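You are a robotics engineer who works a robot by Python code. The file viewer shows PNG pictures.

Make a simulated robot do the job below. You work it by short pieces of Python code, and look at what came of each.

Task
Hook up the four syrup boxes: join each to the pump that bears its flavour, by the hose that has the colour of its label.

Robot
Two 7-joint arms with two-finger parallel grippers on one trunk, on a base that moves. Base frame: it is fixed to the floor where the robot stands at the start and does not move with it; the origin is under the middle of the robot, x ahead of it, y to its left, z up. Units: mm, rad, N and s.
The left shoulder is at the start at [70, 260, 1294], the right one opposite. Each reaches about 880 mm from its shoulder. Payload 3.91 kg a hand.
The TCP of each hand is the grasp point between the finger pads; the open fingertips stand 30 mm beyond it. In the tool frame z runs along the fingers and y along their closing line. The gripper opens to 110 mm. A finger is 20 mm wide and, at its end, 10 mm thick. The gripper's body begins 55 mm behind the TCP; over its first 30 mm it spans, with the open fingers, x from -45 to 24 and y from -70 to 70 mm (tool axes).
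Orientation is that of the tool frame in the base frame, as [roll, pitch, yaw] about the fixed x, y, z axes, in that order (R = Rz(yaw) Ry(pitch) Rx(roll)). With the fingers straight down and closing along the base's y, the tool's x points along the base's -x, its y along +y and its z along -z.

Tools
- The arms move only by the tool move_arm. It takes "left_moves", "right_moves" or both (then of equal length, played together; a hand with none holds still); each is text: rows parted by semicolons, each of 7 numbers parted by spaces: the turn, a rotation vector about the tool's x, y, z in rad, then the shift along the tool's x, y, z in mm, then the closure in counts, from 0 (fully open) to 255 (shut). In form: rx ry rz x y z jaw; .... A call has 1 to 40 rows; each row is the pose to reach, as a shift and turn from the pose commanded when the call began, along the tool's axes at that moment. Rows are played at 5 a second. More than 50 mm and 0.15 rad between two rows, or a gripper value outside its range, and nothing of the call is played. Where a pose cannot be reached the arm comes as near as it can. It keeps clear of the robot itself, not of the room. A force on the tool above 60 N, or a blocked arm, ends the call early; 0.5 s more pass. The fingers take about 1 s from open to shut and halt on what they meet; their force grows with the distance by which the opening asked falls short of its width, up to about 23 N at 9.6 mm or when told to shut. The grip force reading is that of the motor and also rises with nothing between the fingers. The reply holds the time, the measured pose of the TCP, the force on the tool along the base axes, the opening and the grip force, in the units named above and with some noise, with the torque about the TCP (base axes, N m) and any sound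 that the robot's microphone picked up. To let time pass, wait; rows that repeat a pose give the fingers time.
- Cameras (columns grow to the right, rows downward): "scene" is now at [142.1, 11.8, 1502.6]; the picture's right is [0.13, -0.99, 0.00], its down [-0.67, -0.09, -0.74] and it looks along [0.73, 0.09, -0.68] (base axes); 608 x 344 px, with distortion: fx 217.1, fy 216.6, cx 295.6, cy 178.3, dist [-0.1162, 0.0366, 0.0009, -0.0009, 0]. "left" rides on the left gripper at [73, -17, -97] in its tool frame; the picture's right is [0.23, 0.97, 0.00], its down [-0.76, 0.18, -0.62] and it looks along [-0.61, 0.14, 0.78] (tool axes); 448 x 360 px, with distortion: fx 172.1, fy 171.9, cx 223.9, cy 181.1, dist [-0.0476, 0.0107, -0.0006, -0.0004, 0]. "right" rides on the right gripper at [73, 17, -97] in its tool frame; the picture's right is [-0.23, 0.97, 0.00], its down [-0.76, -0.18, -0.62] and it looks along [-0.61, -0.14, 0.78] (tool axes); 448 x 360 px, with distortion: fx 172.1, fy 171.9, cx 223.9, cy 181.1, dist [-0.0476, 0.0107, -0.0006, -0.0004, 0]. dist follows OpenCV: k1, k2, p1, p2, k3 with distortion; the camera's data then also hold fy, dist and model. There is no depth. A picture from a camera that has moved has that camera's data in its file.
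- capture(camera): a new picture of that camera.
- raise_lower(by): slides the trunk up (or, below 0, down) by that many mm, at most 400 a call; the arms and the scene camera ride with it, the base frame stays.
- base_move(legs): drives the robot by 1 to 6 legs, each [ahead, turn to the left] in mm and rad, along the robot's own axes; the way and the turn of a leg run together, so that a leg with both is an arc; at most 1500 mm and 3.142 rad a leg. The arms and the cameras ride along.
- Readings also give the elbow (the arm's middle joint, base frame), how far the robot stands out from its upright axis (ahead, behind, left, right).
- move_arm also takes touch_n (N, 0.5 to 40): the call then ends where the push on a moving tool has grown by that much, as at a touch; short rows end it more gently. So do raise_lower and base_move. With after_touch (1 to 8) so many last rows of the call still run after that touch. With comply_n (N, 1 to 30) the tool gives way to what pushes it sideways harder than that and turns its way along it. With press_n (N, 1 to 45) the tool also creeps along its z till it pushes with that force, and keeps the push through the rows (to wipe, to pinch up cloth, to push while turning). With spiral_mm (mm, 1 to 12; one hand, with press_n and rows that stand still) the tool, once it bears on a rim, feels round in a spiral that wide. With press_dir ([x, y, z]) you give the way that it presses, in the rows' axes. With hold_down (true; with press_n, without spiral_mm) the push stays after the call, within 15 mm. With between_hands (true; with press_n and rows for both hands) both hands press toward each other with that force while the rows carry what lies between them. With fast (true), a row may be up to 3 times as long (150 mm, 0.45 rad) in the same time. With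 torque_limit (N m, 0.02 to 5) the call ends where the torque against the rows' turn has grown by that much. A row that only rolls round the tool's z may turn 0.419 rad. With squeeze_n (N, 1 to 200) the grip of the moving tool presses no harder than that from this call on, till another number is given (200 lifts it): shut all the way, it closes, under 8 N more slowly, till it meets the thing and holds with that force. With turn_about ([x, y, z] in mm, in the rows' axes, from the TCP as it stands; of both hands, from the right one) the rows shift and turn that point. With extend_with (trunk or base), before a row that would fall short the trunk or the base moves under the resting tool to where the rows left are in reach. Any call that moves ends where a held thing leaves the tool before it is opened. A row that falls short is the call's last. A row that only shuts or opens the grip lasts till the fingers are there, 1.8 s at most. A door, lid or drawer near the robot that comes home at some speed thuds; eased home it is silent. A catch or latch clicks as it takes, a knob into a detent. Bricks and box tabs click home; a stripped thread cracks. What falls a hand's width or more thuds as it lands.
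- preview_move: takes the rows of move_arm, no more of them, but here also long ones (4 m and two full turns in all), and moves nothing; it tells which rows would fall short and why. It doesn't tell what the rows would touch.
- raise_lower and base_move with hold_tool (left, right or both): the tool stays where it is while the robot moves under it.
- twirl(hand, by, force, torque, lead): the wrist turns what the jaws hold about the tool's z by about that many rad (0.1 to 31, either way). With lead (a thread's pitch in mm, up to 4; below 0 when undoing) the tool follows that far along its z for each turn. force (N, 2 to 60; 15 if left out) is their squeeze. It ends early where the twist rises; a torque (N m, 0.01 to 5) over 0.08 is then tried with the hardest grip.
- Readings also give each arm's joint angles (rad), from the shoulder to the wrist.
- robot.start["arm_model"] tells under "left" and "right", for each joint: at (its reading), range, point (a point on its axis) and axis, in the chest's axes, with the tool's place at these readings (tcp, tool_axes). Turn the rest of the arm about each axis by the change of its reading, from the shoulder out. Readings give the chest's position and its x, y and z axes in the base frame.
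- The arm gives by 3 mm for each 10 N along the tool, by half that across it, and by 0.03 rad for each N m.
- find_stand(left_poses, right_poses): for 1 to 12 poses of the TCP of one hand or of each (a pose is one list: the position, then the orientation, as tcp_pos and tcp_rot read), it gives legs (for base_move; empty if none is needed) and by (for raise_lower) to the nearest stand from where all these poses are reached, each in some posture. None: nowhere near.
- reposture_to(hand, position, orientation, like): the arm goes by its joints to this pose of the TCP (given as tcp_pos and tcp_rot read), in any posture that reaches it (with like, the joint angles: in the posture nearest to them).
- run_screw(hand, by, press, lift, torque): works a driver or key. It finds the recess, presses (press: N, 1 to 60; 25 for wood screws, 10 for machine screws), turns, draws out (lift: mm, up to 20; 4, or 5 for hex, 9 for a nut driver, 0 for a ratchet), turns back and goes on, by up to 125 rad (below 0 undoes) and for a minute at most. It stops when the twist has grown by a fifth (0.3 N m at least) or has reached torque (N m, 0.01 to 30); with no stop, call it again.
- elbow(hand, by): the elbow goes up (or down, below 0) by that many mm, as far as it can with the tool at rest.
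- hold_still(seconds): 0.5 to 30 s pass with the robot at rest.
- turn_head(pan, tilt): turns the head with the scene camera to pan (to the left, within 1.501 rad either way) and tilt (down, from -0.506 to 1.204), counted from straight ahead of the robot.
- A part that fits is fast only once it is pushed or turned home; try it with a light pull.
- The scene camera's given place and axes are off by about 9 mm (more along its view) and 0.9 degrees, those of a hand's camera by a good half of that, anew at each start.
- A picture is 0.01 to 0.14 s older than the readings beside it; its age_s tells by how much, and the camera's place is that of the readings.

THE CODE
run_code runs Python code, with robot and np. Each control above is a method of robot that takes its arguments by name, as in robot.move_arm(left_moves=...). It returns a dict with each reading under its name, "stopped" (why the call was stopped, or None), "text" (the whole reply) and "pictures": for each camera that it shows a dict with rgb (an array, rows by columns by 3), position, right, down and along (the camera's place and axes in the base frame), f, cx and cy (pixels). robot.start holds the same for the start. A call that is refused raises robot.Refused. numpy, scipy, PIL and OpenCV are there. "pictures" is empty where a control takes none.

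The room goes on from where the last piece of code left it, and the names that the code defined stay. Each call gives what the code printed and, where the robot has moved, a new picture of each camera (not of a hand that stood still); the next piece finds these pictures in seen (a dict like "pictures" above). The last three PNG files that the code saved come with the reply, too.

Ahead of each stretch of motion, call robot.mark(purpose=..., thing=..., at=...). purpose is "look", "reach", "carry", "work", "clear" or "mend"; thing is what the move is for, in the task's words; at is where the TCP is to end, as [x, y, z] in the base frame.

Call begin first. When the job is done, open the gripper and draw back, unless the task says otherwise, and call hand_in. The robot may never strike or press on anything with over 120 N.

Request:
begin()

```text
The code runs in /workdir/runs/start0.
t: 0.0
left_tcp_pos: [305.7, 83.1, 1407.2]
left_tcp_rot: [-3.141, 0.002, -3.141]
left_force: [0.3, 0.7, 0.0]
left_torque: [-0.02, 0.0, 0.03]
left_finger_gap: 110.0
left_finger_force: 0.1
left_joint angles: [2.775, 0.276, -1.712, 1.969, -1.176, 1.134, -2.861]
left_elbow: [207.8, 335.9, 1639.0]
right_tcp_pos: [282.4, -144.0, 1425.9]
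right_tcp_rot: [3.137, 0.002, 3.14]
right_force: [-0.8, -0.6, 1.3]
right_torque: [0.0, -0.02, 0.0]
right_finger_gap: 109.9
right_finger_force: 0.1
right_joint angles: [2.756, 0.421, -1.559, 2.037, -1.459, 1.185, -3.011]
right_elbow: [207.1, -387.2, 1625.8]
trunk travel left (down, up): [-804.0, 136.0]
robot x, y, heading: [-2.9, 0.1, 0.002]
stands out: [354.0, 284.0, 395.0, 445.0]
chest position: [0.2, -0.2, 1294.0]
chest axes: [[1.0, 0.0, -0.0001], [0.0, 1.0, 0.0], [0.0001, 0.0, 1.0]]
head pan, tilt: [0.127, 0.742]
at 0 s; pictures: scene, right, left
```

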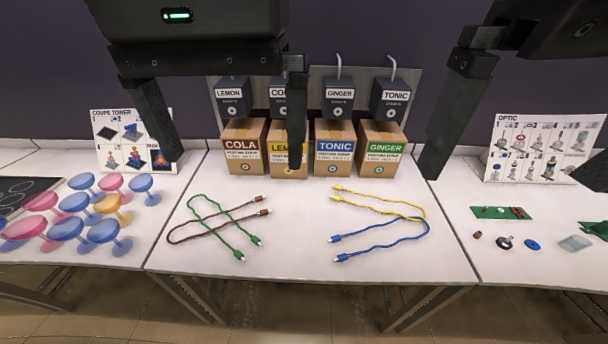

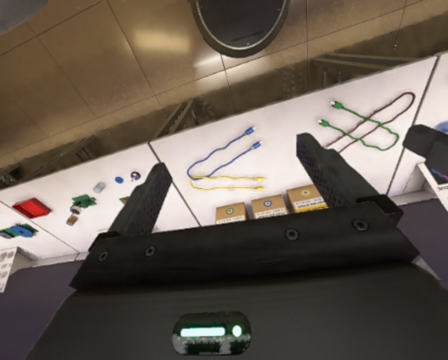

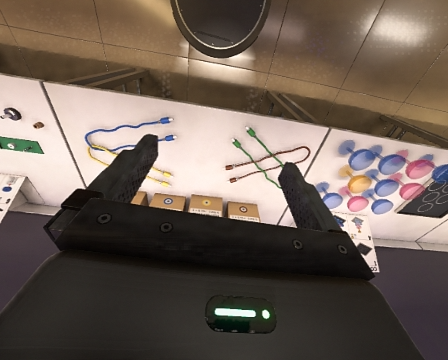

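```python
import cv2, json
from PIL import Image
print(robot.start.keys())
for k,v in robot.start.items():
    if k not in('pictures','text'): print(k,v)
for c,p in robot.start['pictures'].items():
    print(c,{k:(v if k!='rgb' else v.shape) for k,v in p.items()})
def save(p,name,box=None,s=3):
    im=p['rgb'] if isinstance(p,dict) else p
    if box: im=im[box[1]:box[3],box[0]:box[2]]
    im=cv2.resize(np.ascontiguousarray(im),None,fx=s,fy=s,interpolation=cv2.INTER_CUBIC)
    Image.fromarray(im).save(name)
P0=robot.start['pictures']
save(P0['scene'],'a.png',(150,40,460,290),5)
save(P0['right'],'b.png',None,3)
save(P0['left'],'c.png',None,3)
```

```text
dict_keys(['stopped', 'text', 't', 'left_tcp_pos', 'left_tcp_rot', 'left_force', 'left_torque', 'left_finger_gap', 'left_finger_force', 'left_joint angles', 'left_elbow', 'right_tcp_pos', 'right_tcp_rot', 'right_force', 'right_torque', 'right_finger_gap', 'right_finger_force', 'right_joint angles', 'right_elbow', 'trunk travel left (down, up)', 'robot x, y, heading', 'stands out', 'chest position', 'chest axes', 'head pan, tilt', 'pictures', 'arm_model'])
stopped None
t 0.0
left_tcp_pos [305.7, 83.1, 1407.2]
left_tcp_rot [-3.141, 0.002, -3.141]
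left_force [0.3, 0.7, 0.0]
left_torque [-0.02, 0.0, 0.03]
left_finger_gap 110.0
left_finger_force 0.1
left_joint angles [2.775, 0.276, -1.712, 1.969, -1.176, 1.134, -2.861]
left_elbow [207.8, 335.9, 1639.0]
right_tcp_pos [282.4, -144.0, 1425.9]
right_tcp_rot [3.137, 0.002, 3.14]
right_force [-0.8, -0.6, 1.3]
right_torque [0.0, -0.02, 0.0]
right_finger_gap 109.9
right_finger_force 0.1
right_joint angles [2.756, 0.421, -1.559, 2.037, -1.459, 1.185, -3.011]
right_elbow [207.1, -387.2, 1625.8]
trunk travel left (down, up) [-804.0, 136.0]
robot x, y, heading [-2.9, 0.1, 0.002]
stands out [354.0, 284.0, 395.0, 445.0]
chest position [0.2, -0.2, 1294.0]
chest axes [[1.0, 0.0, -0.0001], [0.0, 1.0, 0.0], [0.0001, 0.0, 1.0]]
head pan, tilt [0.127, 0.742]
arm_model {'left': {'at': [2.77507, 0.27611, -1.71252, 1.96873, -1.17705, 1.13394, -2.85972], 'range': [[-1.15192, 2.96706], [-0.40143, 2.56563], [-2.56563, 2.56563], [0.03491, 2.51327], [-1.46608, 1.46608], [-2.00713, 2.00713], [-3.00197, 3.00197]], 'point': [[69.9, 187.8, 0.1], [69.9, 260.2, 0.1], [109.0, 291.1, 102.0], [207.4, 333.8, 346.2], [237.9, 101.9, 336.6], [305.4, 82.4, 303.8], [305.4, 82.4, 248.8]], 'axis': [[0.0, -1.0, 0.0], [-0.9336, 0.0, 0.3583], [-0.3447, -0.2727, -0.8982], [0.9105, 0.1359, -0.3907], [-0.4064, 0.1177, -0.9061], [0.2781, 0.9606, 0.0], [-0.0001, 0.0, 1.0]], 'slides': [False, False, False, False, False, False, False], 'tcp': [305.4, 82.4, 113.8], 'tool_axes': [[-1.0, 0.0, -0.0001], [0.0, 1.0, 0.0], [0.0001, 0.0, -1.0]]}, 'right': {'at': [2.75535, 0.42097, -1.55945, 2.03715, -1.45997, 1.18525, -3.00999], 'range': [[-1.15192, 2.96706], [-0.40143, 2.56563], [-2.56563, 2.56563], [0.03491, 2.51327], [-1.46608, 1.46608], [-2.00713, 2.00713], [-3.00197, 3.00197]], 'point': [[69.9, -187.8, 0.1], [69.9, -260.1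, 0.1], [108.9, -306.5, 96.1], [204.4, -386.4, 331.9], [209.8, -153.2, 351.8], [281.1, -143.8, 322.8], [281.1, -143.6, 267.8]], 'axis': [[0.0, -1.0, 0.0], [0.9264, 0.0, -0.3766], [0.3438, -0.4086, 0.8455], [-0.9281, -0.0103, 0.3723], [0.3715, 0.0453, 0.9273], [-0.129, 0.9916, 0.0032], [0.0016, 0.0034, -1.0]], 'slides': [False, False, False, False, False, False, False], 'tcp': [281.4, -143.2, 132.8], 'tool_axes': [[-1.0, 0.0023, -0.0016], [0.0023, 1.0, 0.0034], [0.0016, 0.0034, -1.0]]}}
scene {'position': array([ 142.1,   11.8, 1502.6]), 'right': array([ 0.1278, -0.9918,  0.    ]), 'down': array([-0.6698, -0.0862, -0.7376]), 'along': array([ 0.7315,  0.0943, -0.6753]), 'f': 217.1, 'cx': 295.6, 'cy': 178.3, 'fy': 216.6, 'dist': array([-0.1162,  0.0366,  0.0009, -0.0009,  0.    ]), 'model': 'radial', 'age_s': 0.025, 'rgb': (344, 608, 3)}
right {'position': array([ 208. , -126.6, 1524. ]), 'right': array([0.2293, 0.9733, 0.0045]), 'down': array([ 0.7601, -0.1819,  0.6238]), 'along': array([ 0.6081, -0.1397, -0.7815]), 'f': 172.1, 'cx': 223.9, 'cy': 181.1, 'fy': 171.9, 'dist': array([-0.0476,  0.0107, -0.0006, -0.0004,  0.    ]), 'model': 'radial', 'age_s': 0.047, 'rgb': (360, 448, 3)}
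left {'position': array([ 232.6,   65.9, 1504.6]), 'right': array([-2.273e-01,  9.739e-01,  8.000e-04]), 'down': array([0.7618, 0.1772, 0.6231]), 'along': array([ 0.6066,  0.1422, -0.7821]), 'f': 172.1, 'cx': 223.9, 'cy': 181.1, 'fy': 171.9, 'dist': array([-0.0476,  0.0107, -0.0006, -0.0004,  0.    ]), 'model': 'radial', 'age_s': 0.029, 'rgb': (360, 448, 3)}
at 0 s; pictures: a.png, b.png, c.png
```

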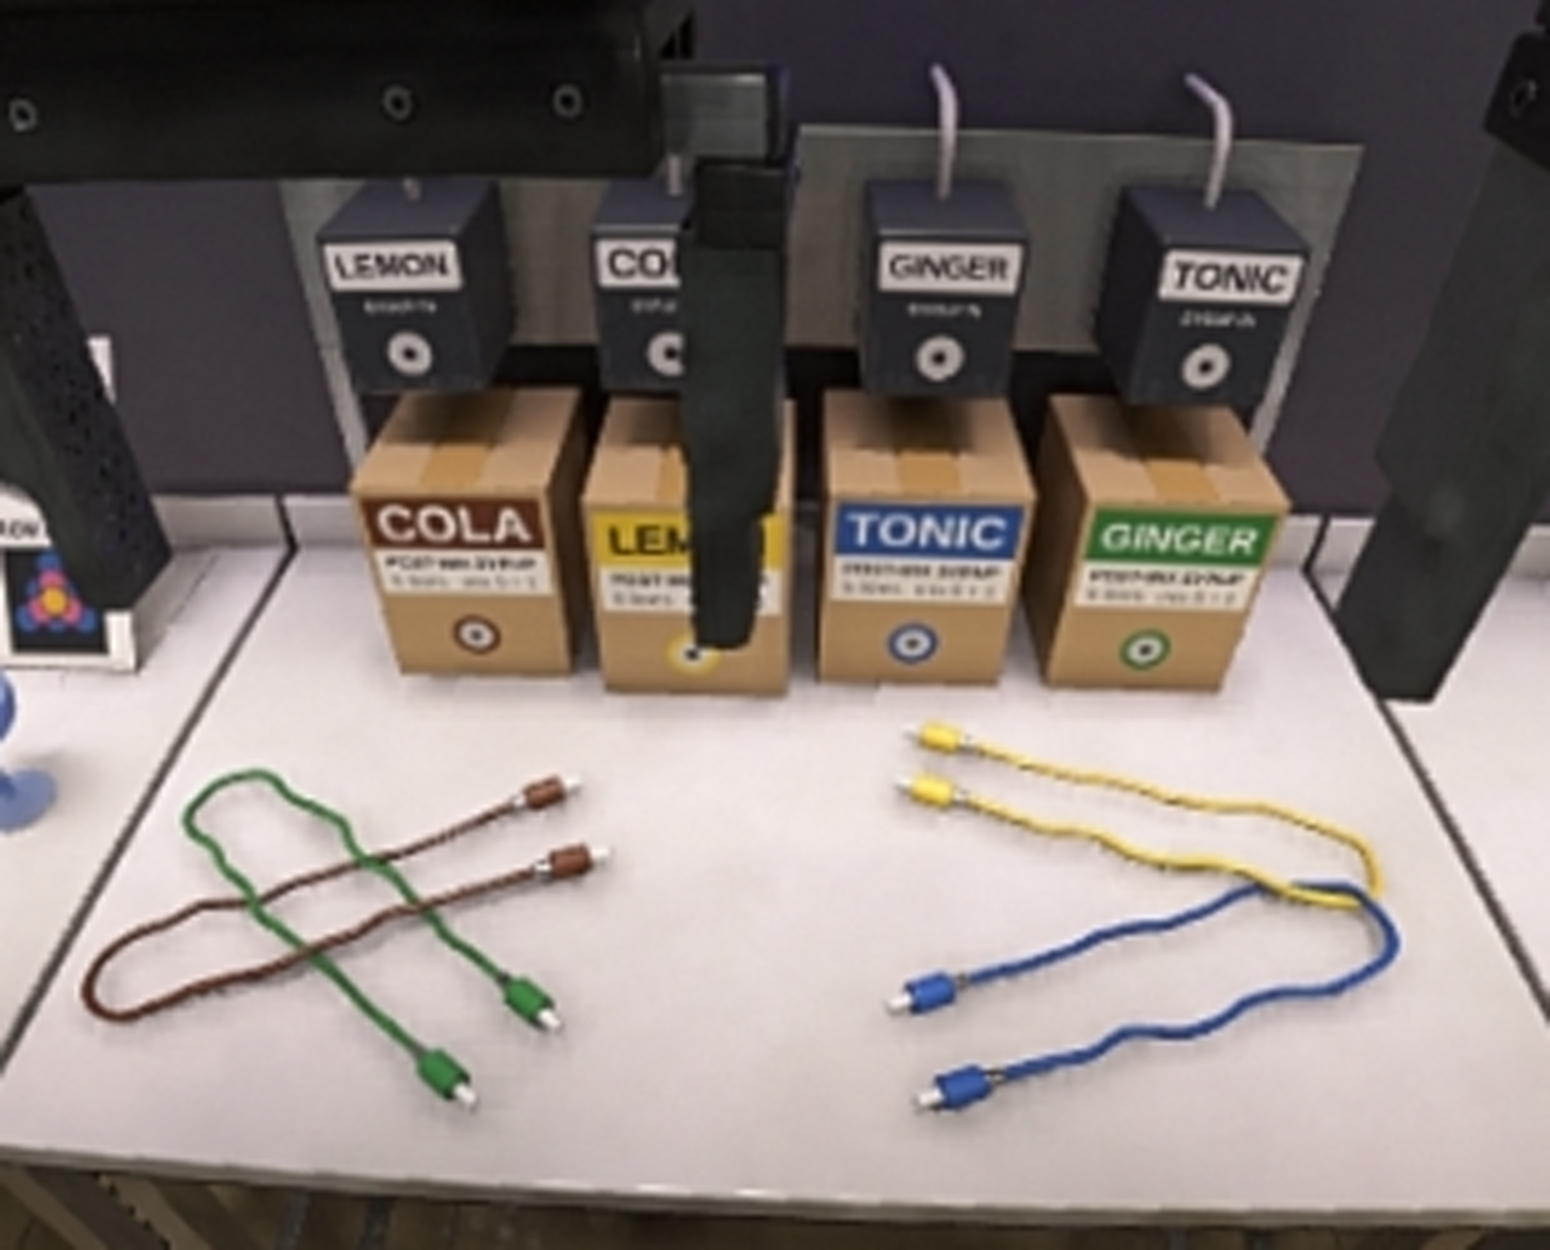

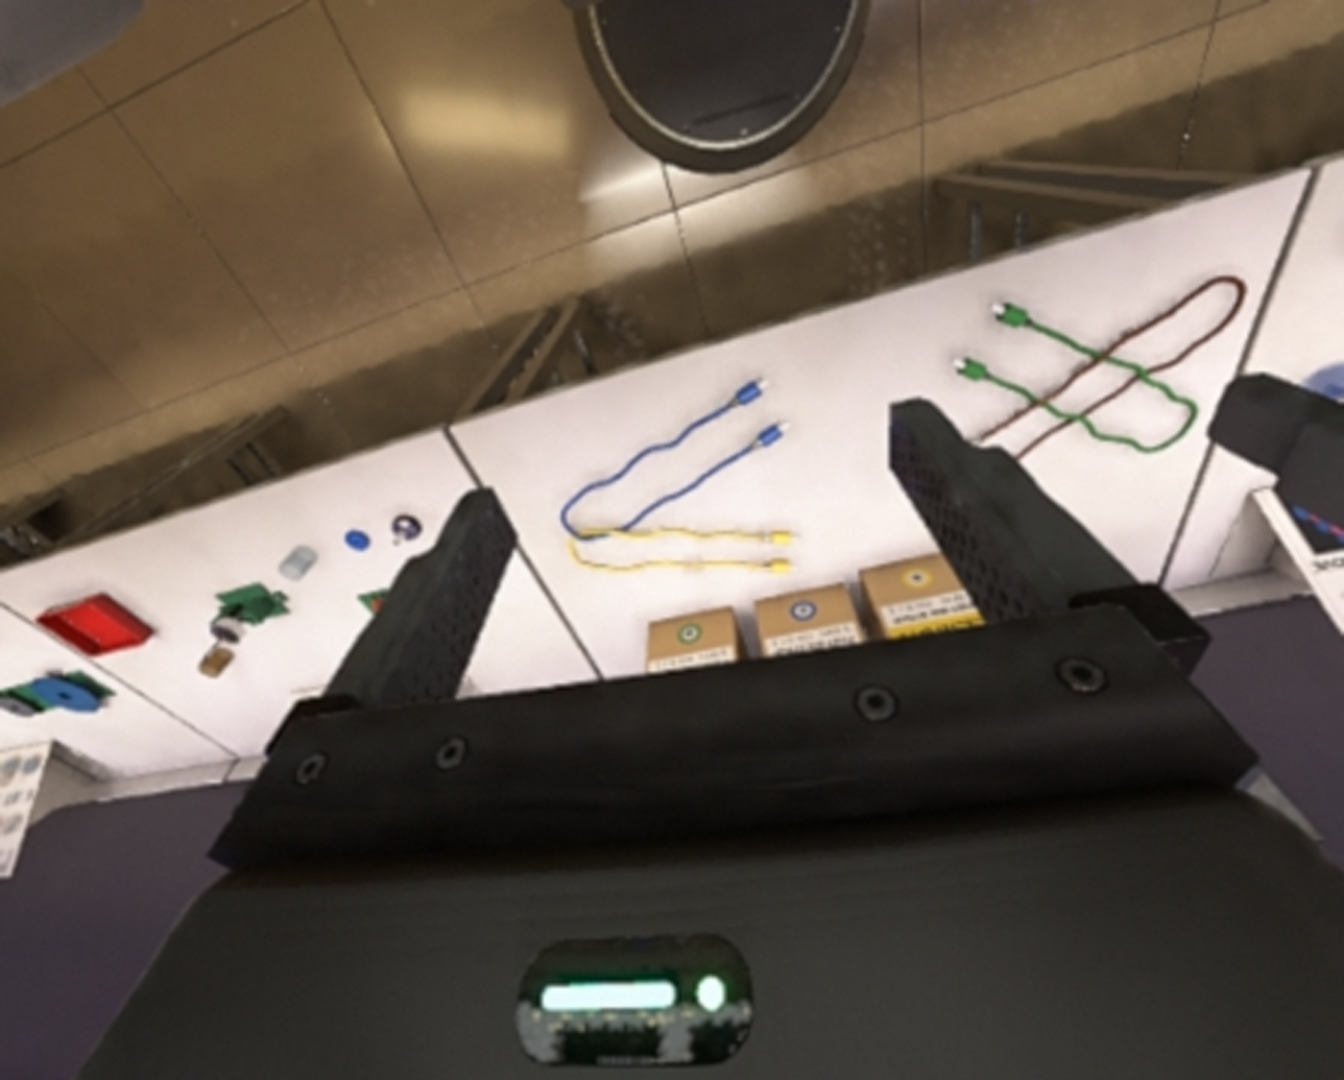

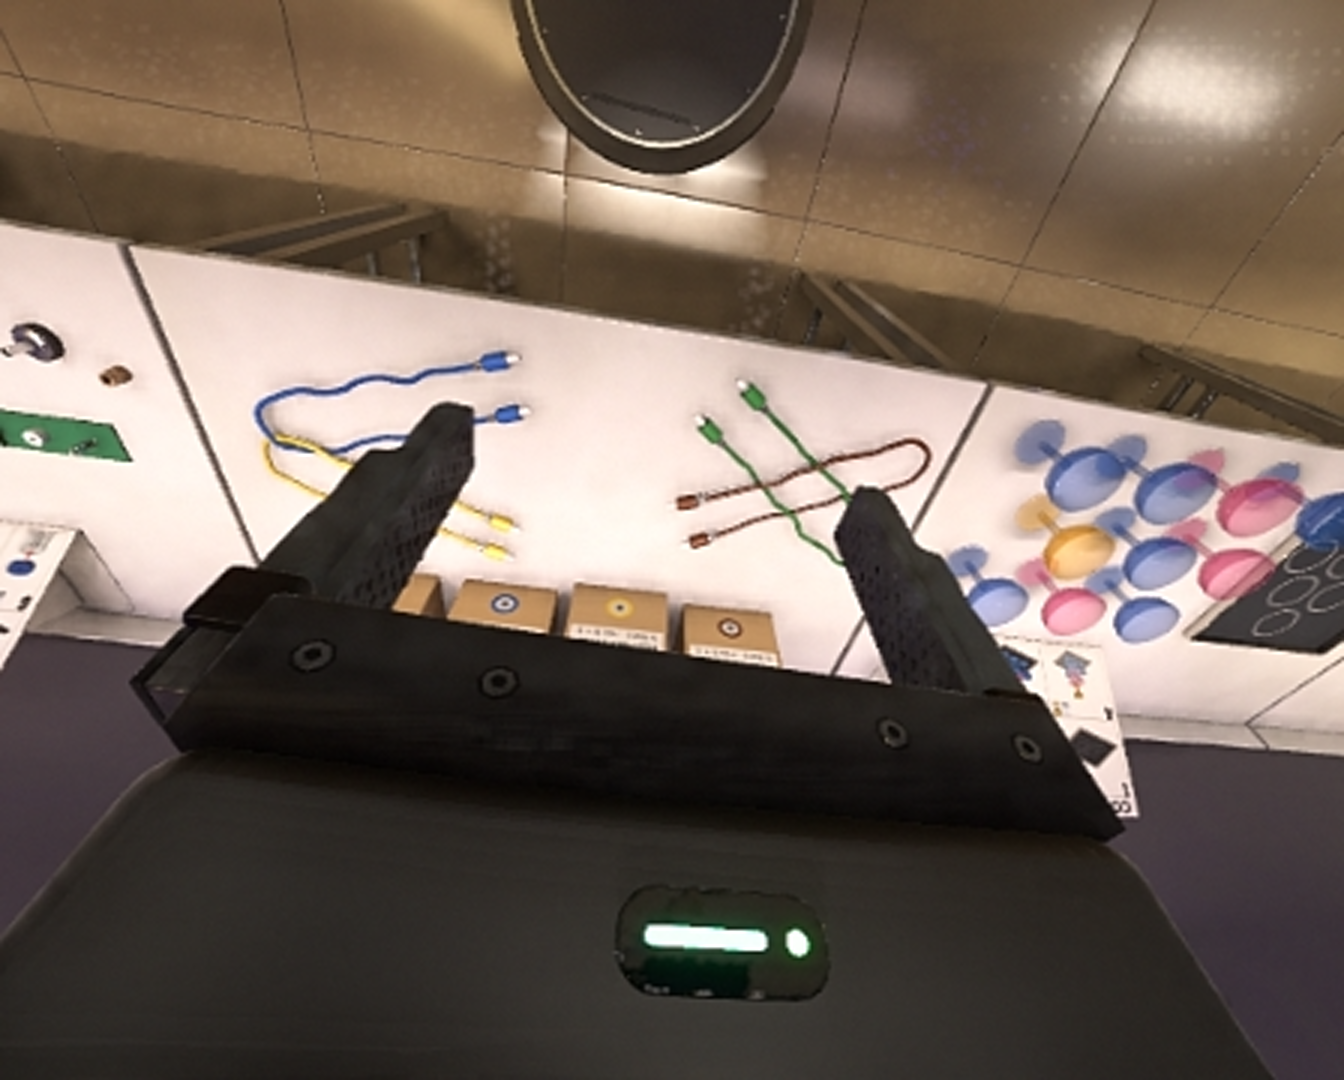

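```python
from scipy.spatial.transform import Rotation as Rot
def KD(p): return np.array([[p['f'],0,p['cx']],[0,p['fy'],p['cy']],[0,0,1.]]),np.array(p['dist'],float)
def Rc(p): return np.array([p['right'],p['down'],p['along']]).T
def ray(p,uv):
    K,D=KD(p)
    x=cv2.undistortPointsIter(np.array([[uv]],float),K,D,None,None,(3,100,1e-9))[0,0]
    d=Rc(p)@np.array([x[0],x[1],1]); return np.array(p['position'],float),d/np.linalg.norm(d)
def proj(p,X):
    K,D=KD(p); X=np.atleast_2d(np.array(X,float))
    c=(X-p['position'])@Rc(p)
    return cv2.projectPoints(c,np.zeros(3),np.zeros(3),K,D)[0][:,0].squeeze()
def tri(obs):
    A=np.zeros((3,3));b=np.zeros(3)
    for p,uv in obs:
        o,d=ray(p,uv);M=np.eye(3)-np.outer(d,d);A+=M;b+=M@o
    X=np.linalg.solve(A,b)
    return X,[np.round(proj(p,X)-uv,1) for p,uv in obs]
def onplane(p,uv,ax,val):
    o,d=ray(p,uv);return o+d*(val-o[ax])/d[ax]
def un(u,v,box=(0,0),s=3): return ((u+.5)/s-.5+box[0],(v+.5)/s-.5+box[1])
S=lambda u,v:(P0['scene'],un(u,v,(150,40),5))
R_=lambda u,v:(P0['right'],un(u,v))
L_=lambda u,v:(P0['left'],un(u,v))
pts={'box cola':[S(477,635),L_(730,627)],
'box lemon':[S(693,653),L_(620,607),R_(916,577)],
'box tonic':[S(913,643),L_(506,603),R_(802,609)],
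'box ginger':[S(1145,649),R_(689,633)],
'green near':[S(441,1073),L_(752,396),R_(1013,316)],
'green far':[S(528,999),L_(709,431),R_(973,371)],
'brown near':[S(571,860),L_(687,502)],
'brown far':[S(545,793),L_(698,540)],
'blue near':[S(966,1085),L_(494,361),R_(749,392)],
'blue far':[S(931,991),L_(509,413),R_(769,435)],
'yel near':[S(932,790),L_(501,521),R_(779,537)],
'yel far':[S(939,737),L_(493,551),R_(777,566)],
}
np.set_printoptions(precision=1,suppress=True,linewidth=160)
for k,o in pts.items(): print(k,*tri(o))
save(P0['scene'],'a.png',(160,180,290,270),10)
save(P0['scene'],'b.png',(315,175,445,270),10)
```

```text
box cola [818.8 306.9 928.1] [array([ 1.7, -1.3]), array([ 1.5, -1. ])]
box lemon [818.9 123.7 928.4] [array([ 1.5, -1.5]), array([ 1.2, -0.3]), array([-0.2, -0.9])]
box tonic [858.7 -55.8 922.1] [array([ 1.1, -0.8]), array([ 0.9, -0.3]), array([ 0. , -0.3])]
box ginger [ 893.2 -255.5  905. ] [array([-0. , -0.1]), array([-0., -0.])]
green near [447.8 223.4 899.6] [array([ 1.9, -3.5]), array([ 2. , -1.1]), array([-1. , -1.4])]
green far [505.8 184.3 899.5] [array([ 1.6, -3.2]), array([ 1.7, -0.9]), array([-0.9, -1.5])]
brown near [637.7 189.2 868.2] [array([ 1.7, -1.1]), array([ 1.4, -0.8])]
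brown far [695.2 221.9 876.8] [array([ 1.8, -1.3]), array([ 1.6, -1. ])]
blue near [478.  -90.2 894.5] [array([ 0.2, -2. ]), array([ 0.8, -1.1]), array([-0.6, -0.2])]
blue far [546.7 -71.2 886.8] [array([ 0.6, -1.6]), array([ 0.9, -0.6]), array([-0.4, -0.5])]
yel near [723.3 -75.  888.9] [array([ 1.3, -0.9]), array([ 1. , -0.1]), array([-0. , -0.6])]
yel far [781.9 -83.6 890.2] [array([ 1.8, -1. ]), array([ 1.4, -0.3]), array([ 0.2, -0.5])]
at 0 s; pictures: a.png, b.png
```

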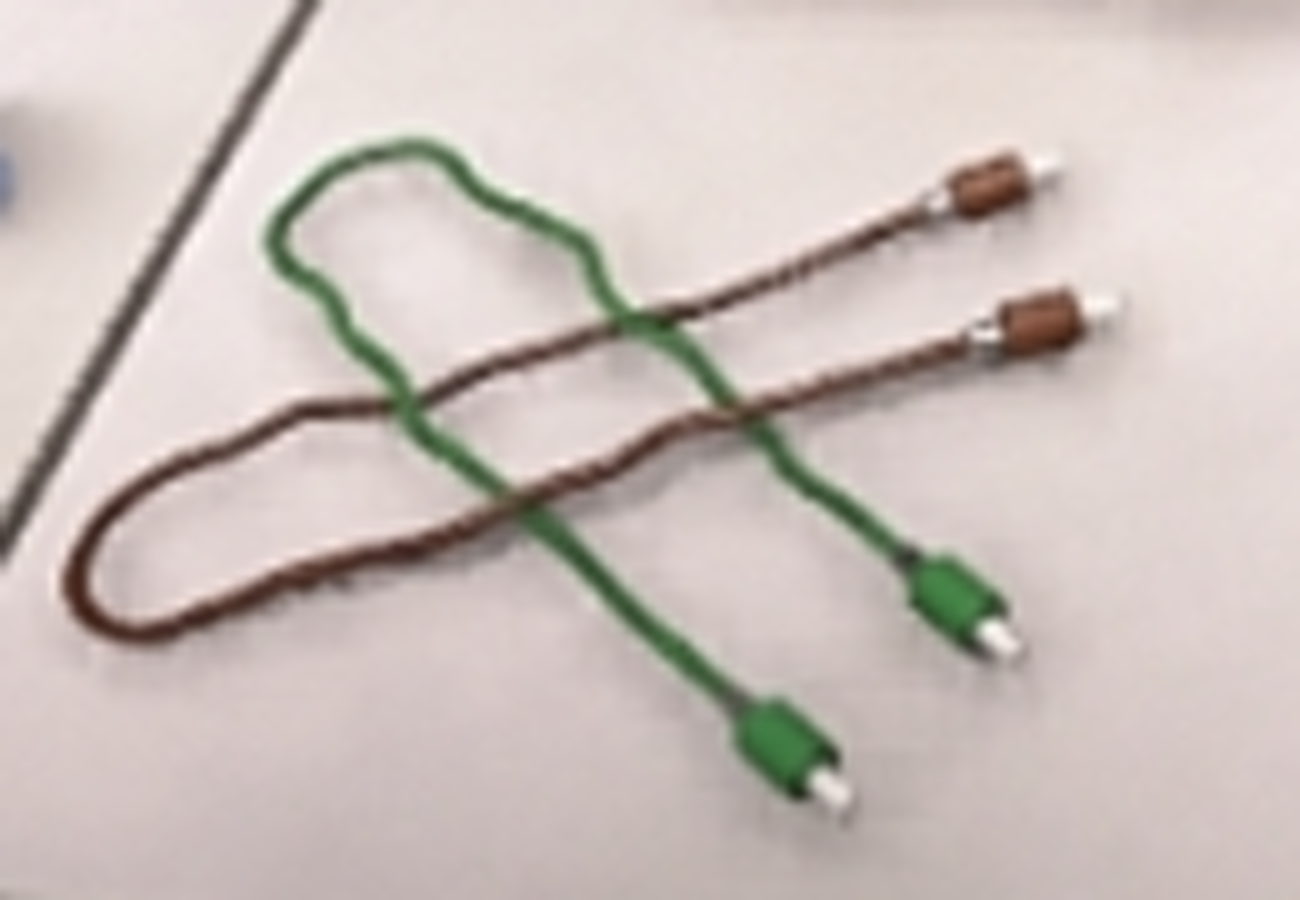

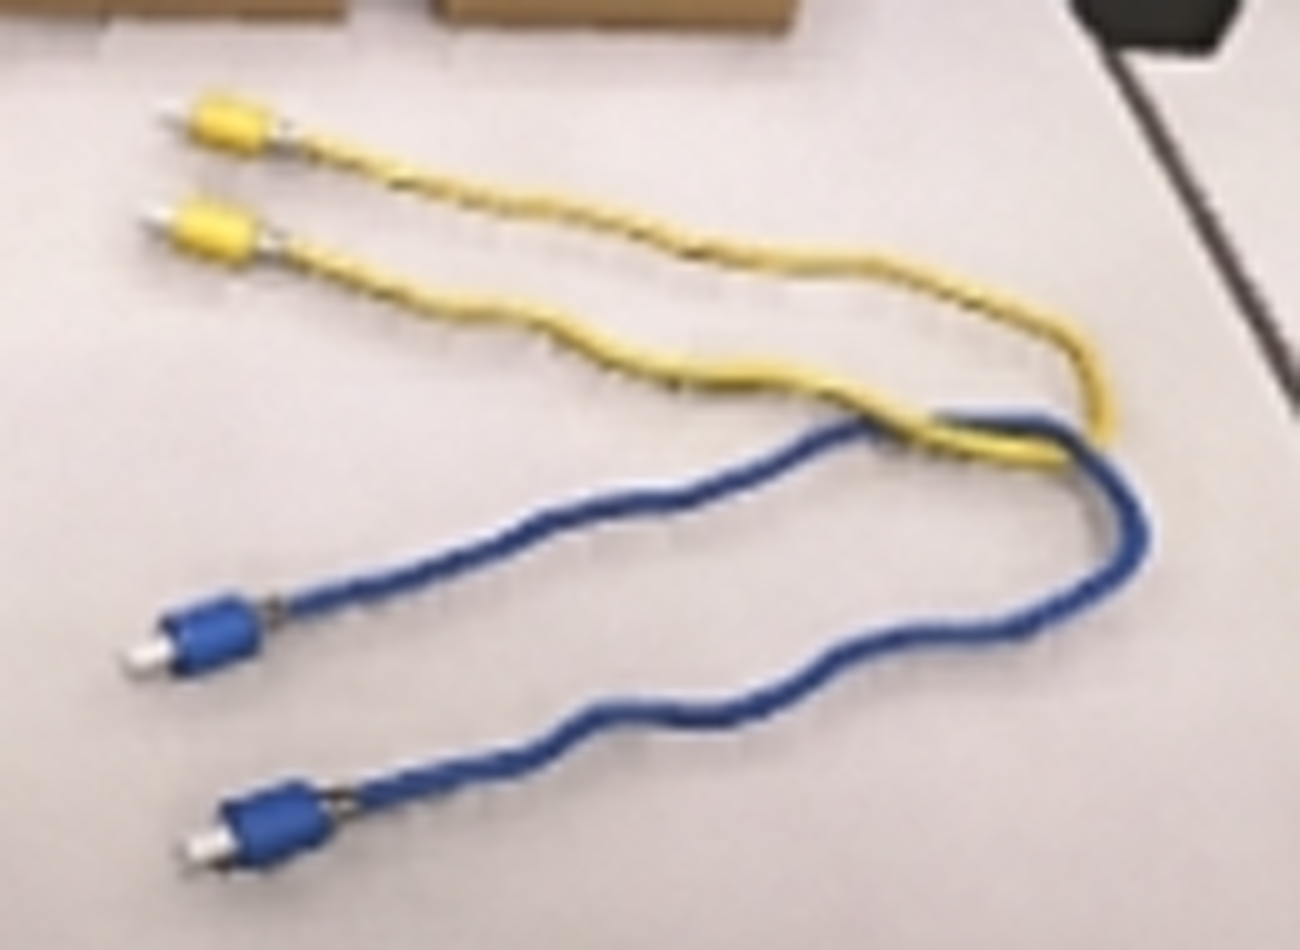

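```python
sc=P0['scene']
for nm,o in {'cornerL':[(sc,(143,268)),L_(990,385),R_(1313,168)],'cornerR':[(sc,(479,283)),L_(124,246),R_(447,428)]}.items():
    print(nm,*tri(o),[onplane(p,uv,2,875) for p,uv in o])
for k,o in pts.items():
    if 'box' in k: print(k,[onplane(p,uv,2,925) for p,uv in o])
    else: print(k,[onplane(p,uv,2,886) for p,uv in o])
for uv in [(400,673),(570,677),(605,691),(787,695),(820,682),(998,684),(1042,687),(1220,690)]:
    print('box bottom',onplane(*S(*uv),2,875))
for uv in [(410,353),(670,353),(939,357),(1206,366)]:
    print('pump',[onplane(*S(*uv),0,x) for x in (830,860,900)])
print('base front',onplane(*L_(665,173),2,0),onplane(*R_(725,171),2,0),onplane(*L_(665,173),2,150))
def Z(u,v,b): return onplane(sc,un(u,v,b,10),2,880)
br=[(930,205),(640,320),(410,408),(300,410),(130,495),(75,585),(140,635),(300,580),(520,505),(740,415),(975,340)]
gr=[(740,705),(520,505),(410,410),(275,245),(330,175),(420,145),(585,245),(630,315),(740,415),(905,555)]
ye=[(290,140),(560,210),(880,265),(1070,335),(1105,430),(1040,462),(900,420),(550,320),(285,250)]
bl=[(285,605),(680,500),(880,420),(1040,420),(1140,530),(1020,625),(600,715),(350,800)]
for nm,l,b in(('br',br,(160,180)),('gr',gr,(160,180)),('ye',ye,(315,175)),('bl',bl,(315,175))):
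    X=np.array([Z(u,v,b) for u,v in l]); print(nm,np.linalg.norm(np.diff(X,axis=0),axis=1).sum()); print(X[:,:2].round().tolist())
```

```text
cornerL [366.1 511.1 885.8] [array([ 1.2, -4.9]), array([ 2.1, -1.8]), array([-2.9, -1.6])] [array([354.8, 513.8, 875. ]), array([376.6, 515.2, 875. ]), array([375.5, 532.9, 875. ])]
cornerR [ 442.1 -500.6  874.6] [array([-1.1, -2.4]), array([ 0.4, -2. ]), array([-0.8,  0.2])] [array([ 434.8, -500.2,  875. ]), array([ 448.6, -504.2,  875. ]), array([ 442. , -496.9,  875. ])]
box cola [array([813.2, 313.3, 925. ]), array([830.8, 303.1, 925. ])]
box lemon [array([812.9, 128.9, 925. ]), array([825.5, 118.6, 925. ]), array([828.8, 126.5, 925. ])]
box tonic [array([849.3, -50.9, 925. ]), array([858.3, -59.3, 925. ]), array([858. , -56.5, 925. ])]
box ginger [array([ 867.6, -246.6,  925. ]), array([ 871.4, -251.3,  925. ])]
green near [array([442.3, 230.4, 886. ]), array([458.6, 221.1, 886. ]), array([459.1, 235.4, 886. ])]
green far [array([501.4, 190.3, 886. ]), array([517.2, 181.5, 886. ]), array([519. , 195.1, 886. ])]
brown near [array([618.1, 189.1, 886. ]), array([631.9, 180.7, 886. ])]
brown far [array([679.5, 224.2, 886. ]), array([695.5, 214. , 886. ])]
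blue near [array([476. , -90.8, 886. ]), array([486.2, -95.2, 886. ]), array([483.2, -87.7, 886. ])]
blue far [array([540.8, -69.3, 886. ]), array([550.3, -74.7, 886. ]), array([549.9, -69.9, 886. ])]
yel near [array([720.5, -70.5, 886. ]), array([727.1, -80.1, 886. ]), array([729. , -75.1, 886. ])]
yel far [array([779.8, -76.6, 886. ]), array([788.8, -90.9, 886. ]), array([788.8, -84.6, 886. ])]
box bottom [811.5 392.  875. ]
box bottom [825.3 240.6 875. ]
box bottom [811.4 206.4 875. ]
box bottom [826.3  50.8 875. ]
box bottom [846.6  23.9 875. ]
box bottom [ 864.  -130.6  875. ]
box bottom [ 865.1 -169.   875. ]
box bottom [ 881.9 -328.1  875. ]
pump [array([ 830. ,  330.3, 1170.7]), array([ 860. ,  344.2, 1156.2]), array([ 900. ,  362.7, 1136.9])]
pump [array([ 830. ,  141.8, 1179.5]), array([ 860. ,  147.4, 1165.4]), array([ 900. ,  155. , 1146.6])]
pump [array([ 830. ,  -39.9, 1188.4]), array([ 860. ,  -42.1, 1174.7]), array([ 900. ,  -45.1, 1156.4])]
pump [array([ 830. , -214.6, 1196.7]), array([ 860. , -224.5, 1183.4]), array([ 900. , -237.7, 1165.6])]
base front [292.7  62.5   0. ] [293.   -8.9   0. ] [286.7  62.9 150. ]
br 669.3306938974698
[[672.0, 247.0], [602.0, 339.0], [552.0, 407.0], [545.0, 447.0], [501.0, 491.0], [464.0, 491.0], [450.0, 458.0], [479.0, 414.0], [519.0, 351.0], [566.0, 287.0], [611.0, 213.0]]
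gr 661.5033350967657
[[457.0, 250.0], [519.0, 351.0], [551.0, 407.0], [617.0, 495.0], [655.0, 490.0], [675.0, 461.0], [634.0, 373.0], [604.0, 343.0], [566.0, 287.0], [519.0, 213.0]]
ye 671.3412242770163
[[780.0, -102.0], [754.0, -209.0], [739.0, -333.0], [711.0, -401.0], [665.0, -401.0], [648.0, -372.0], [662.0, -324.0], [696.0, -198.0], [719.0, -98.0]]
bl 678.8387115762056
[[558.0, -94.0], [617.0, -235.0], [661.0, -316.0], [667.0, -377.0], [621.0, -401.0], [576.0, -346.0], [527.0, -196.0], [489.0, -113.0]]
at 0 s; pictures: none, as the robot has not moved
```

```python
from scipy.optimize import least_squares
AM=robot.start['arm_model']
def rodr(a,t):
    K=np.array([[0,-a[2],a[1]],[a[2],0,-a[0]],[-a[1],a[0],0]]);return np.eye(3)+np.sin(t)*K+(1-np.cos(t))*K@K
def fk(h,q,allp=False):
    m=AM[h];R=np.eye(3);t=np.zeros(3);ps=[];ax=[]
    for i in range(7):
        a=np.array(m['axis'][i]);a=a/np.linalg.norm(a);p=np.array(m['point'][i])
        ps.append(R@p+t);ax.append(R@a)
        Ri=rodr(a,q[i]-m['at'][i]);t=t+R@(p-Ri@p);R=R@Ri
    P=R@np.array(m['tcp'])+t;Rt=R@np.array(m['tool_axes']).T
    return (P,Rt,np.array(ps),np.array(ax)) if allp else (P,Rt)
def Rz(a): return rodr(np.array([0,0,1.]),a)
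def toolR(head,tilt=45,lean=0):
    # camera side (tool +x) is up/forward; head = heading of the plug's nose (deg)
    t=np.radians(tilt)
    x=np.array([np.cos(t),0,np.sin(t)]);z=np.array([np.sin(t),0,-np.cos(t)]);y=np.cross(z,x)
    return Rz(np.radians(head))@rodr(np.array([1.,0,0]),np.radians(lean))@np.array([x,y,z]).T
def ik(h,P,R,stand,q0=None,n=8,seed=0):
    bx,by,bh,cz=stand;Rb=Rz(bh);Pc=Rb.T@(np.array(P)-[bx,by,cz]);Rcx=Rb.T@R
    rg=np.array(AM[h]['range']);mid=rg.mean(1);half=(rg[:,1]-rg[:,0])/2
    rs=np.random.RandomState(seed);out=[]
    def f(q):
        p,r=fk(h,q);return np.r_[(p-Pc)/10,Rot.from_matrix(r@Rcx.T).as_rotvec()*30,0.3*((q-mid)/half)**3]
    for i in range(n if q0 is None else 1):
        s=least_squares(f,np.clip(q0,rg[:,0]+1e-3,rg[:,1]-1e-3) if q0 is not None else mid+half*rs.uniform(-.7,.7,7),bounds=(rg[:,0],rg[:,1]),max_nfev=60)
        p,r,ps,_=fk(h,s.x,True)
        out.append((s.cost,np.linalg.norm(p-Pc),np.minimum(s.x-rg[:,0],rg[:,1]-s.x).min(),s.x,Rb@ps[3]+[bx,by,cz]))
    out.sort(key=lambda o:o[0]);return out[0]
ZP=25
def tcp_for(C,R): return np.array(C,float)-R[:,2]*ZP
tg=[('left','brown near',(625,187,886),-53,0),('left','brown far',(688,220,886),-49,0),('left','green near',(455,229,886),-121,0),('left','green far',(513,189,886),-121,0),
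('left','b cola',(805,305,925),4,0),('left','p cola',(835,135,1175),4,0),('left','p ginger',(845,-45,1175),4,0),('left','b ginger',(852,-252,925),4,0),('left','b ginger lean',(852,-252,925),4,-30),
('right','blue near',(482,-91,886),114,0),('right','blue far',(547,-71,886),113,0),('right','yel near',(726,-75,886),77,0),('right','yel far',(786,-84,886),77,0),
('right','b tonic',(837,-57,925),4,0),('right','p tonic',(858,-225,1175),4,0),('right','b lemon',(805,122,925),4,0),('right','p lemon',(820,320,1175),4,0),('right','p lemon lean',(820,320,1175),4,30)]
np.set_printoptions(precision=2)
import time;t0=time.time()
for stand in [(150,5,0.07,1294),(200,7,0.07,1250)]:
    print(stand)
    for h,nm,C,hd,ln in tg:
        R=toolR(hd,45,ln);o=ik(h,tcp_for(C,R),R,stand,n=5)
        print(' ',h,nm,'err %.1f margin %.2f'%o[1:3],o[3],o[4].round())
print(time.time()-t0)
```

```text
(150, 5, 0.07, 1294)
  left brown near err 0.0 margin 0.50 [ 0.78  0.87 -1.25  2.01 -0.61 -0.41 -1.97] [ 376.  553. 1112.]
  left brown far err 0.0 margin 0.69 [ 0.89  0.86 -1.31  1.83 -0.58 -0.3  -1.96] [ 399.  550. 1131.]
  left green near err 0.0 margin 0.24 [ 1.22  0.92 -1.8   1.97 -0.89  0.35 -2.76] [ 417.  568. 1201.]
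  left green far err 0.0 margin 0.30 [ 1.31  0.74 -1.87  1.8  -0.83  0.43 -2.7 ] [ 471.  523. 1209.]
  left b cola err 0.0 margin 0.70 [ 1.    0.68 -1.21  1.66 -0.77 -0.93 -1.21] [ 454.  504. 1135.]
  left p cola err 0.0 margin 0.35 [ 2.04  0.16 -1.99  1.6  -1.11 -0.33 -0.14] [ 541.  325. 1454.]
  left p ginger err 0.0 margin 0.09 [ 1.95 -0.31 -1.88  1.04 -1.22 -0.25 -0.2 ] [ 541.  150. 1415.]
  left b ginger err 90.4 margin 0.00 [ 1.01 -0.4  -1.32  0.83 -0.23 -1.09 -1.57] [ 503.  115. 1122.]
  left b ginger lean err 45.7 margin 0.00 [ 1.05 -0.4  -1.42  0.72 -0.21 -0.71 -1.13] [ 507.  114. 1131.]
  right blue near err 0.0 margin 0.42 [ 1.02  0.84 -1.57  2.09 -0.82  0.06 -2.44] [ 490. -494. 1150.]
  right blue far err 0.0 margin 0.57 [ 1.15  0.74 -1.66  1.89 -0.78  0.18 -2.43] [ 526. -462. 1168.]
  right yel near err 0.0 margin 0.84 [ 1.11  0.69 -1.52  1.59 -0.63  0.03 -2.12] [ 532. -447. 1158.]
  right yel far err 0.0 margin 0.85 [ 1.21  0.6  -1.62  1.32 -0.6   0.22 -2.15] [ 558. -416. 1176.]
  right b tonic err 0.0 margin 0.65 [ 0.91  0.32 -1.04  1.53 -0.82 -1.2  -1.31] [ 543. -323. 1081.]
  right p tonic err 0.0 margin 0.38 [ 1.98  0.69 -1.88  1.77 -1.08 -0.39 -0.54] [ 542. -445. 1409.]
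  right b lemon err 0.0 margin 0.32 [ 0.99 -0.08 -1.21  1.21 -0.65 -1.3  -1.3 ] [ 552. -169. 1097.]
  right p lemon err 66.1 margin 0.00 [ 1.34 -0.4  -0.94  0.94 -0.8  -1.28 -1.34] [ 559.  -56. 1234.]
  right p lemon lean err 12.6 margin 0.00 [ 1.54 -0.4  -1.2   0.8  -0.88 -0.76 -0.64] [ 562.  -52. 1296.]
(200, 7, 0.07, 1250)
  left brown near err 0.0 margin 0.25 [ 0.79  0.95 -1.22  2.26 -0.69 -0.52 -1.81] [ 411.  575. 1087.]
  left brown far err 0.0 margin 0.43 [ 0.87  0.95 -1.23  2.08 -0.68 -0.4  -1.82] [ 424.  575. 1102.]
  left green near err 0.0 margin 0.29 [ 1.19  1.03 -1.67  2.22 -0.95  0.28 -2.63] [ 432.  594. 1165.]
  left green far err 0.0 margin 0.43 [ 1.29  0.86 -1.73  2.07 -0.9   0.33 -2.57] [ 491.  555. 1170.]
  left b cola err 0.0 margin 0.50 [ 1.33  0.75 -1.6   1.92 -0.97 -0.92 -0.69] [ 523.  527. 1178.]
  left p cola err 0.0 margin 0.34 [ 2.23  0.16 -2.03  1.8  -1.12 -0.23  0.05] [ 557.  325. 1469.]
  left p ginger err 0.0 margin 0.10 [ 2.17 -0.3  -1.96  1.3  -1.2  -0.09  0.05] [ 559.  153. 1438.]
  left b ginger err 71.8 margin 0.00 [ 0.99 -0.4  -1.29  1.   -0.25 -1.28 -1.58] [ 550.  117. 1074.]
  left b ginger lean err 20.4 margin 0.00 [ 1.06 -0.4  -1.38  0.9  -0.29 -0.92 -1.07] [ 560.  117. 1091.]
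  right blue near err 0.0 margin 0.18 [ 1.02  0.9  -1.53  2.34 -0.85 -0.05 -2.27] [ 528. -509. 1116.]
  right blue far err 0.0 margin 0.37 [ 1.13  0.82 -1.56  2.15 -0.84  0.07 -2.28] [ 560. -483. 1130.]
  right yel near err 0.0 margin 0.65 [ 1.1   0.79 -1.43  1.86 -0.71 -0.1  -2.  ] [ 563. -477. 1123.]
  right yel far err 0.0 margin 0.78 [ 1.2   0.73 -1.51  1.63 -0.69  0.07 -2.06] [ 586. -456. 1142.]
  right b tonic err 0.0 margin 0.47 [ 0.57  0.15 -0.53  1.81 -0.71 -1.54 -1.88] [ 515. -274.  947.]
  right p tonic err 0.0 margin 0.33 [ 2.18  0.7  -1.97  1.96 -1.14 -0.31 -0.35] [ 561. -452. 1416.]
  right b lemon err 0.0 margin 0.33 [ 0.82 -0.08 -1.03  1.51 -0.46 -1.6  -1.65] [ 568. -173. 1005.]
  right p lemon err 80.1 margin 0.00 [ 1.16 -0.4  -1.    1.31  0.07 -1.69 -2.15] [ 592.  -54. 1130.]
  right p lemon lean err 9.1 margin 0.00 [ 1.76 -0.4  -1.39  0.96 -1.09 -0.6  -0.18] [ 604.  -49. 1319.]
28.77413034439087
at 0 s; pictures: none, as the robot has not moved
```

```python
ST=dict(robot.start)
PICS=[('start',c,p,{h:(np.array(ST[h+'_tcp_pos']),np.array(ST[h+'_tcp_rot'])) for h in('left','right')}) for c,p in P0.items()]
def upd(r,show=True):
    for k,v in r.items():
        if k!='pictures': ST[k]=v
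    if show: print(r['text'])
    return r
def pose(h): return np.array(ST[h+'_tcp_pos'],float),Rot.from_euler('xyz',ST[h+'_tcp_rot']).as_matrix()
robot.mark(purpose='reach',thing='hoses',at=[460,115,1407])
r=upd(robot.base_move(legs=[[165,0.069]]))
print(r.keys(), r['pictures'].keys())
```

```text
t: 1.9
left_tcp_pos: [467.4, 109.5, 1408.4]
left_tcp_rot: [3.141, -0.003, -3.071]
left_force: [0.8, -0.5, -0.2]
left_torque: [-0.01, 0.02, -0.01]
left_finger_gap: 110.0
left_finger_force: 0.0
left_joint angles: [2.775, 0.276, -1.712, 1.969, -1.176, 1.134, -2.861]
left_elbow: [346.8, 348.1, 1641.1]
right_tcp_pos: [459.2, -117.2, 1425.5]
right_tcp_rot: [3.139, -0.001, -3.073]
right_force: [0.7, 0.1, -0.6]
right_torque: [0.0, 0.05, 0.04]
right_finger_gap: 109.9
right_finger_force: 0.0
right_joint angles: [2.756, 0.421, -1.56, 2.037, -1.459, 1.185, -3.011]
right_elbow: [396.6, -361.9, 1629.5]
trunk travel left (down, up): [-804.0, 136.0]
robot x, y, heading: [166.6, 6.7, 0.067]
stands out: [357.0, 284.0, 395.0, 445.0]
chest position: [168.4, 5.8, 1293.5]
chest axes: [[0.9975, 0.0703, -0.0022], [-0.0703, 0.9975, 0.0], [0.0022, 0.0002, 1.0]]
head pan, tilt: [0.127, 0.742]
dict_keys(['stopped', 'text', 't', 'left_tcp_pos', 'left_tcp_rot', 'left_force', 'left_torque', 'left_finger_gap', 'left_finger_force', 'left_joint angles', 'left_elbow', 'right_tcp_pos', 'right_tcp_rot', 'right_force', 'right_torque', 'right_finger_gap', 'right_finger_force', 'right_joint angles', 'right_elbow', 'trunk travel left (down, up)', 'robot x, y, heading', 'stands out', 'chest position', 'chest axes', 'head pan, tilt', 'pictures']) dict_keys([])
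at 2 s; pictures: scene, right, left
```

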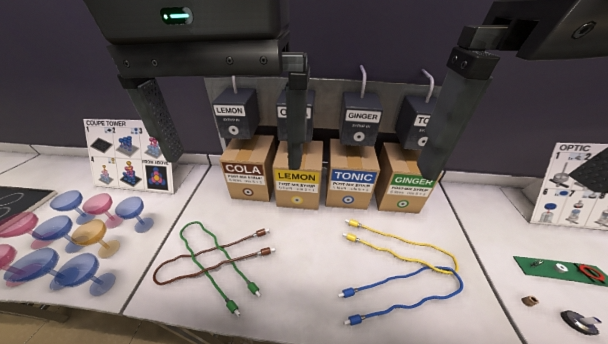

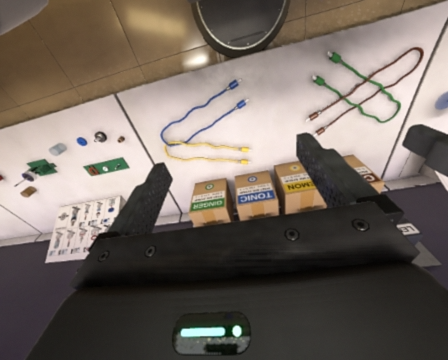

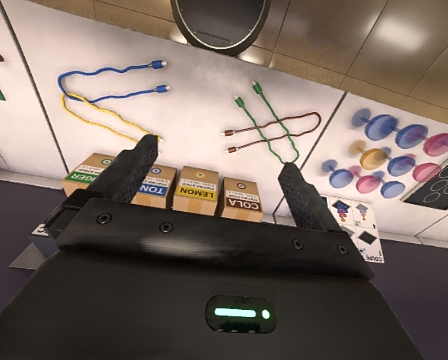

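```python
def snap(cam,tag,n=1):
    # average n pictures of a standing camera
    ims=[];ps=[]
    for i in range(n):
        r=robot.capture(camera=cam);p=r['pictures'][cam];ims.append(p['rgb'].astype(float));ps.append(p)
    p=dict(ps[-1]);p['rgb']=np.clip(np.mean(ims,0)+.5,0,255).astype(np.uint8)
    for k in('position','right','down','along'): p[k]=np.mean([q[k] for q in ps],0)
    p['cam']=cam;PIC[tag]=p;return p
PIC={}
for c in P0: PIC['0'+c[0]]=dict(P0[c],cam=c)
for c in('scene','left','right'): snap(c,'1'+c[0],3)
r=robot.capture(camera='scene');print(r['text'],r.keys())
save(PIC['1s'],'a.png',(200,60,450,220),6)
save(PIC['1s'],'b.png',(335,205,475,335),9)
save(PIC['1l'],'c.png',(45,50,185,190),9)
```

```text
taken dict_keys(['stopped', 'text', 'taken', 'pictures'])
at 2 s; pictures: a.png, b.png, c.png
```

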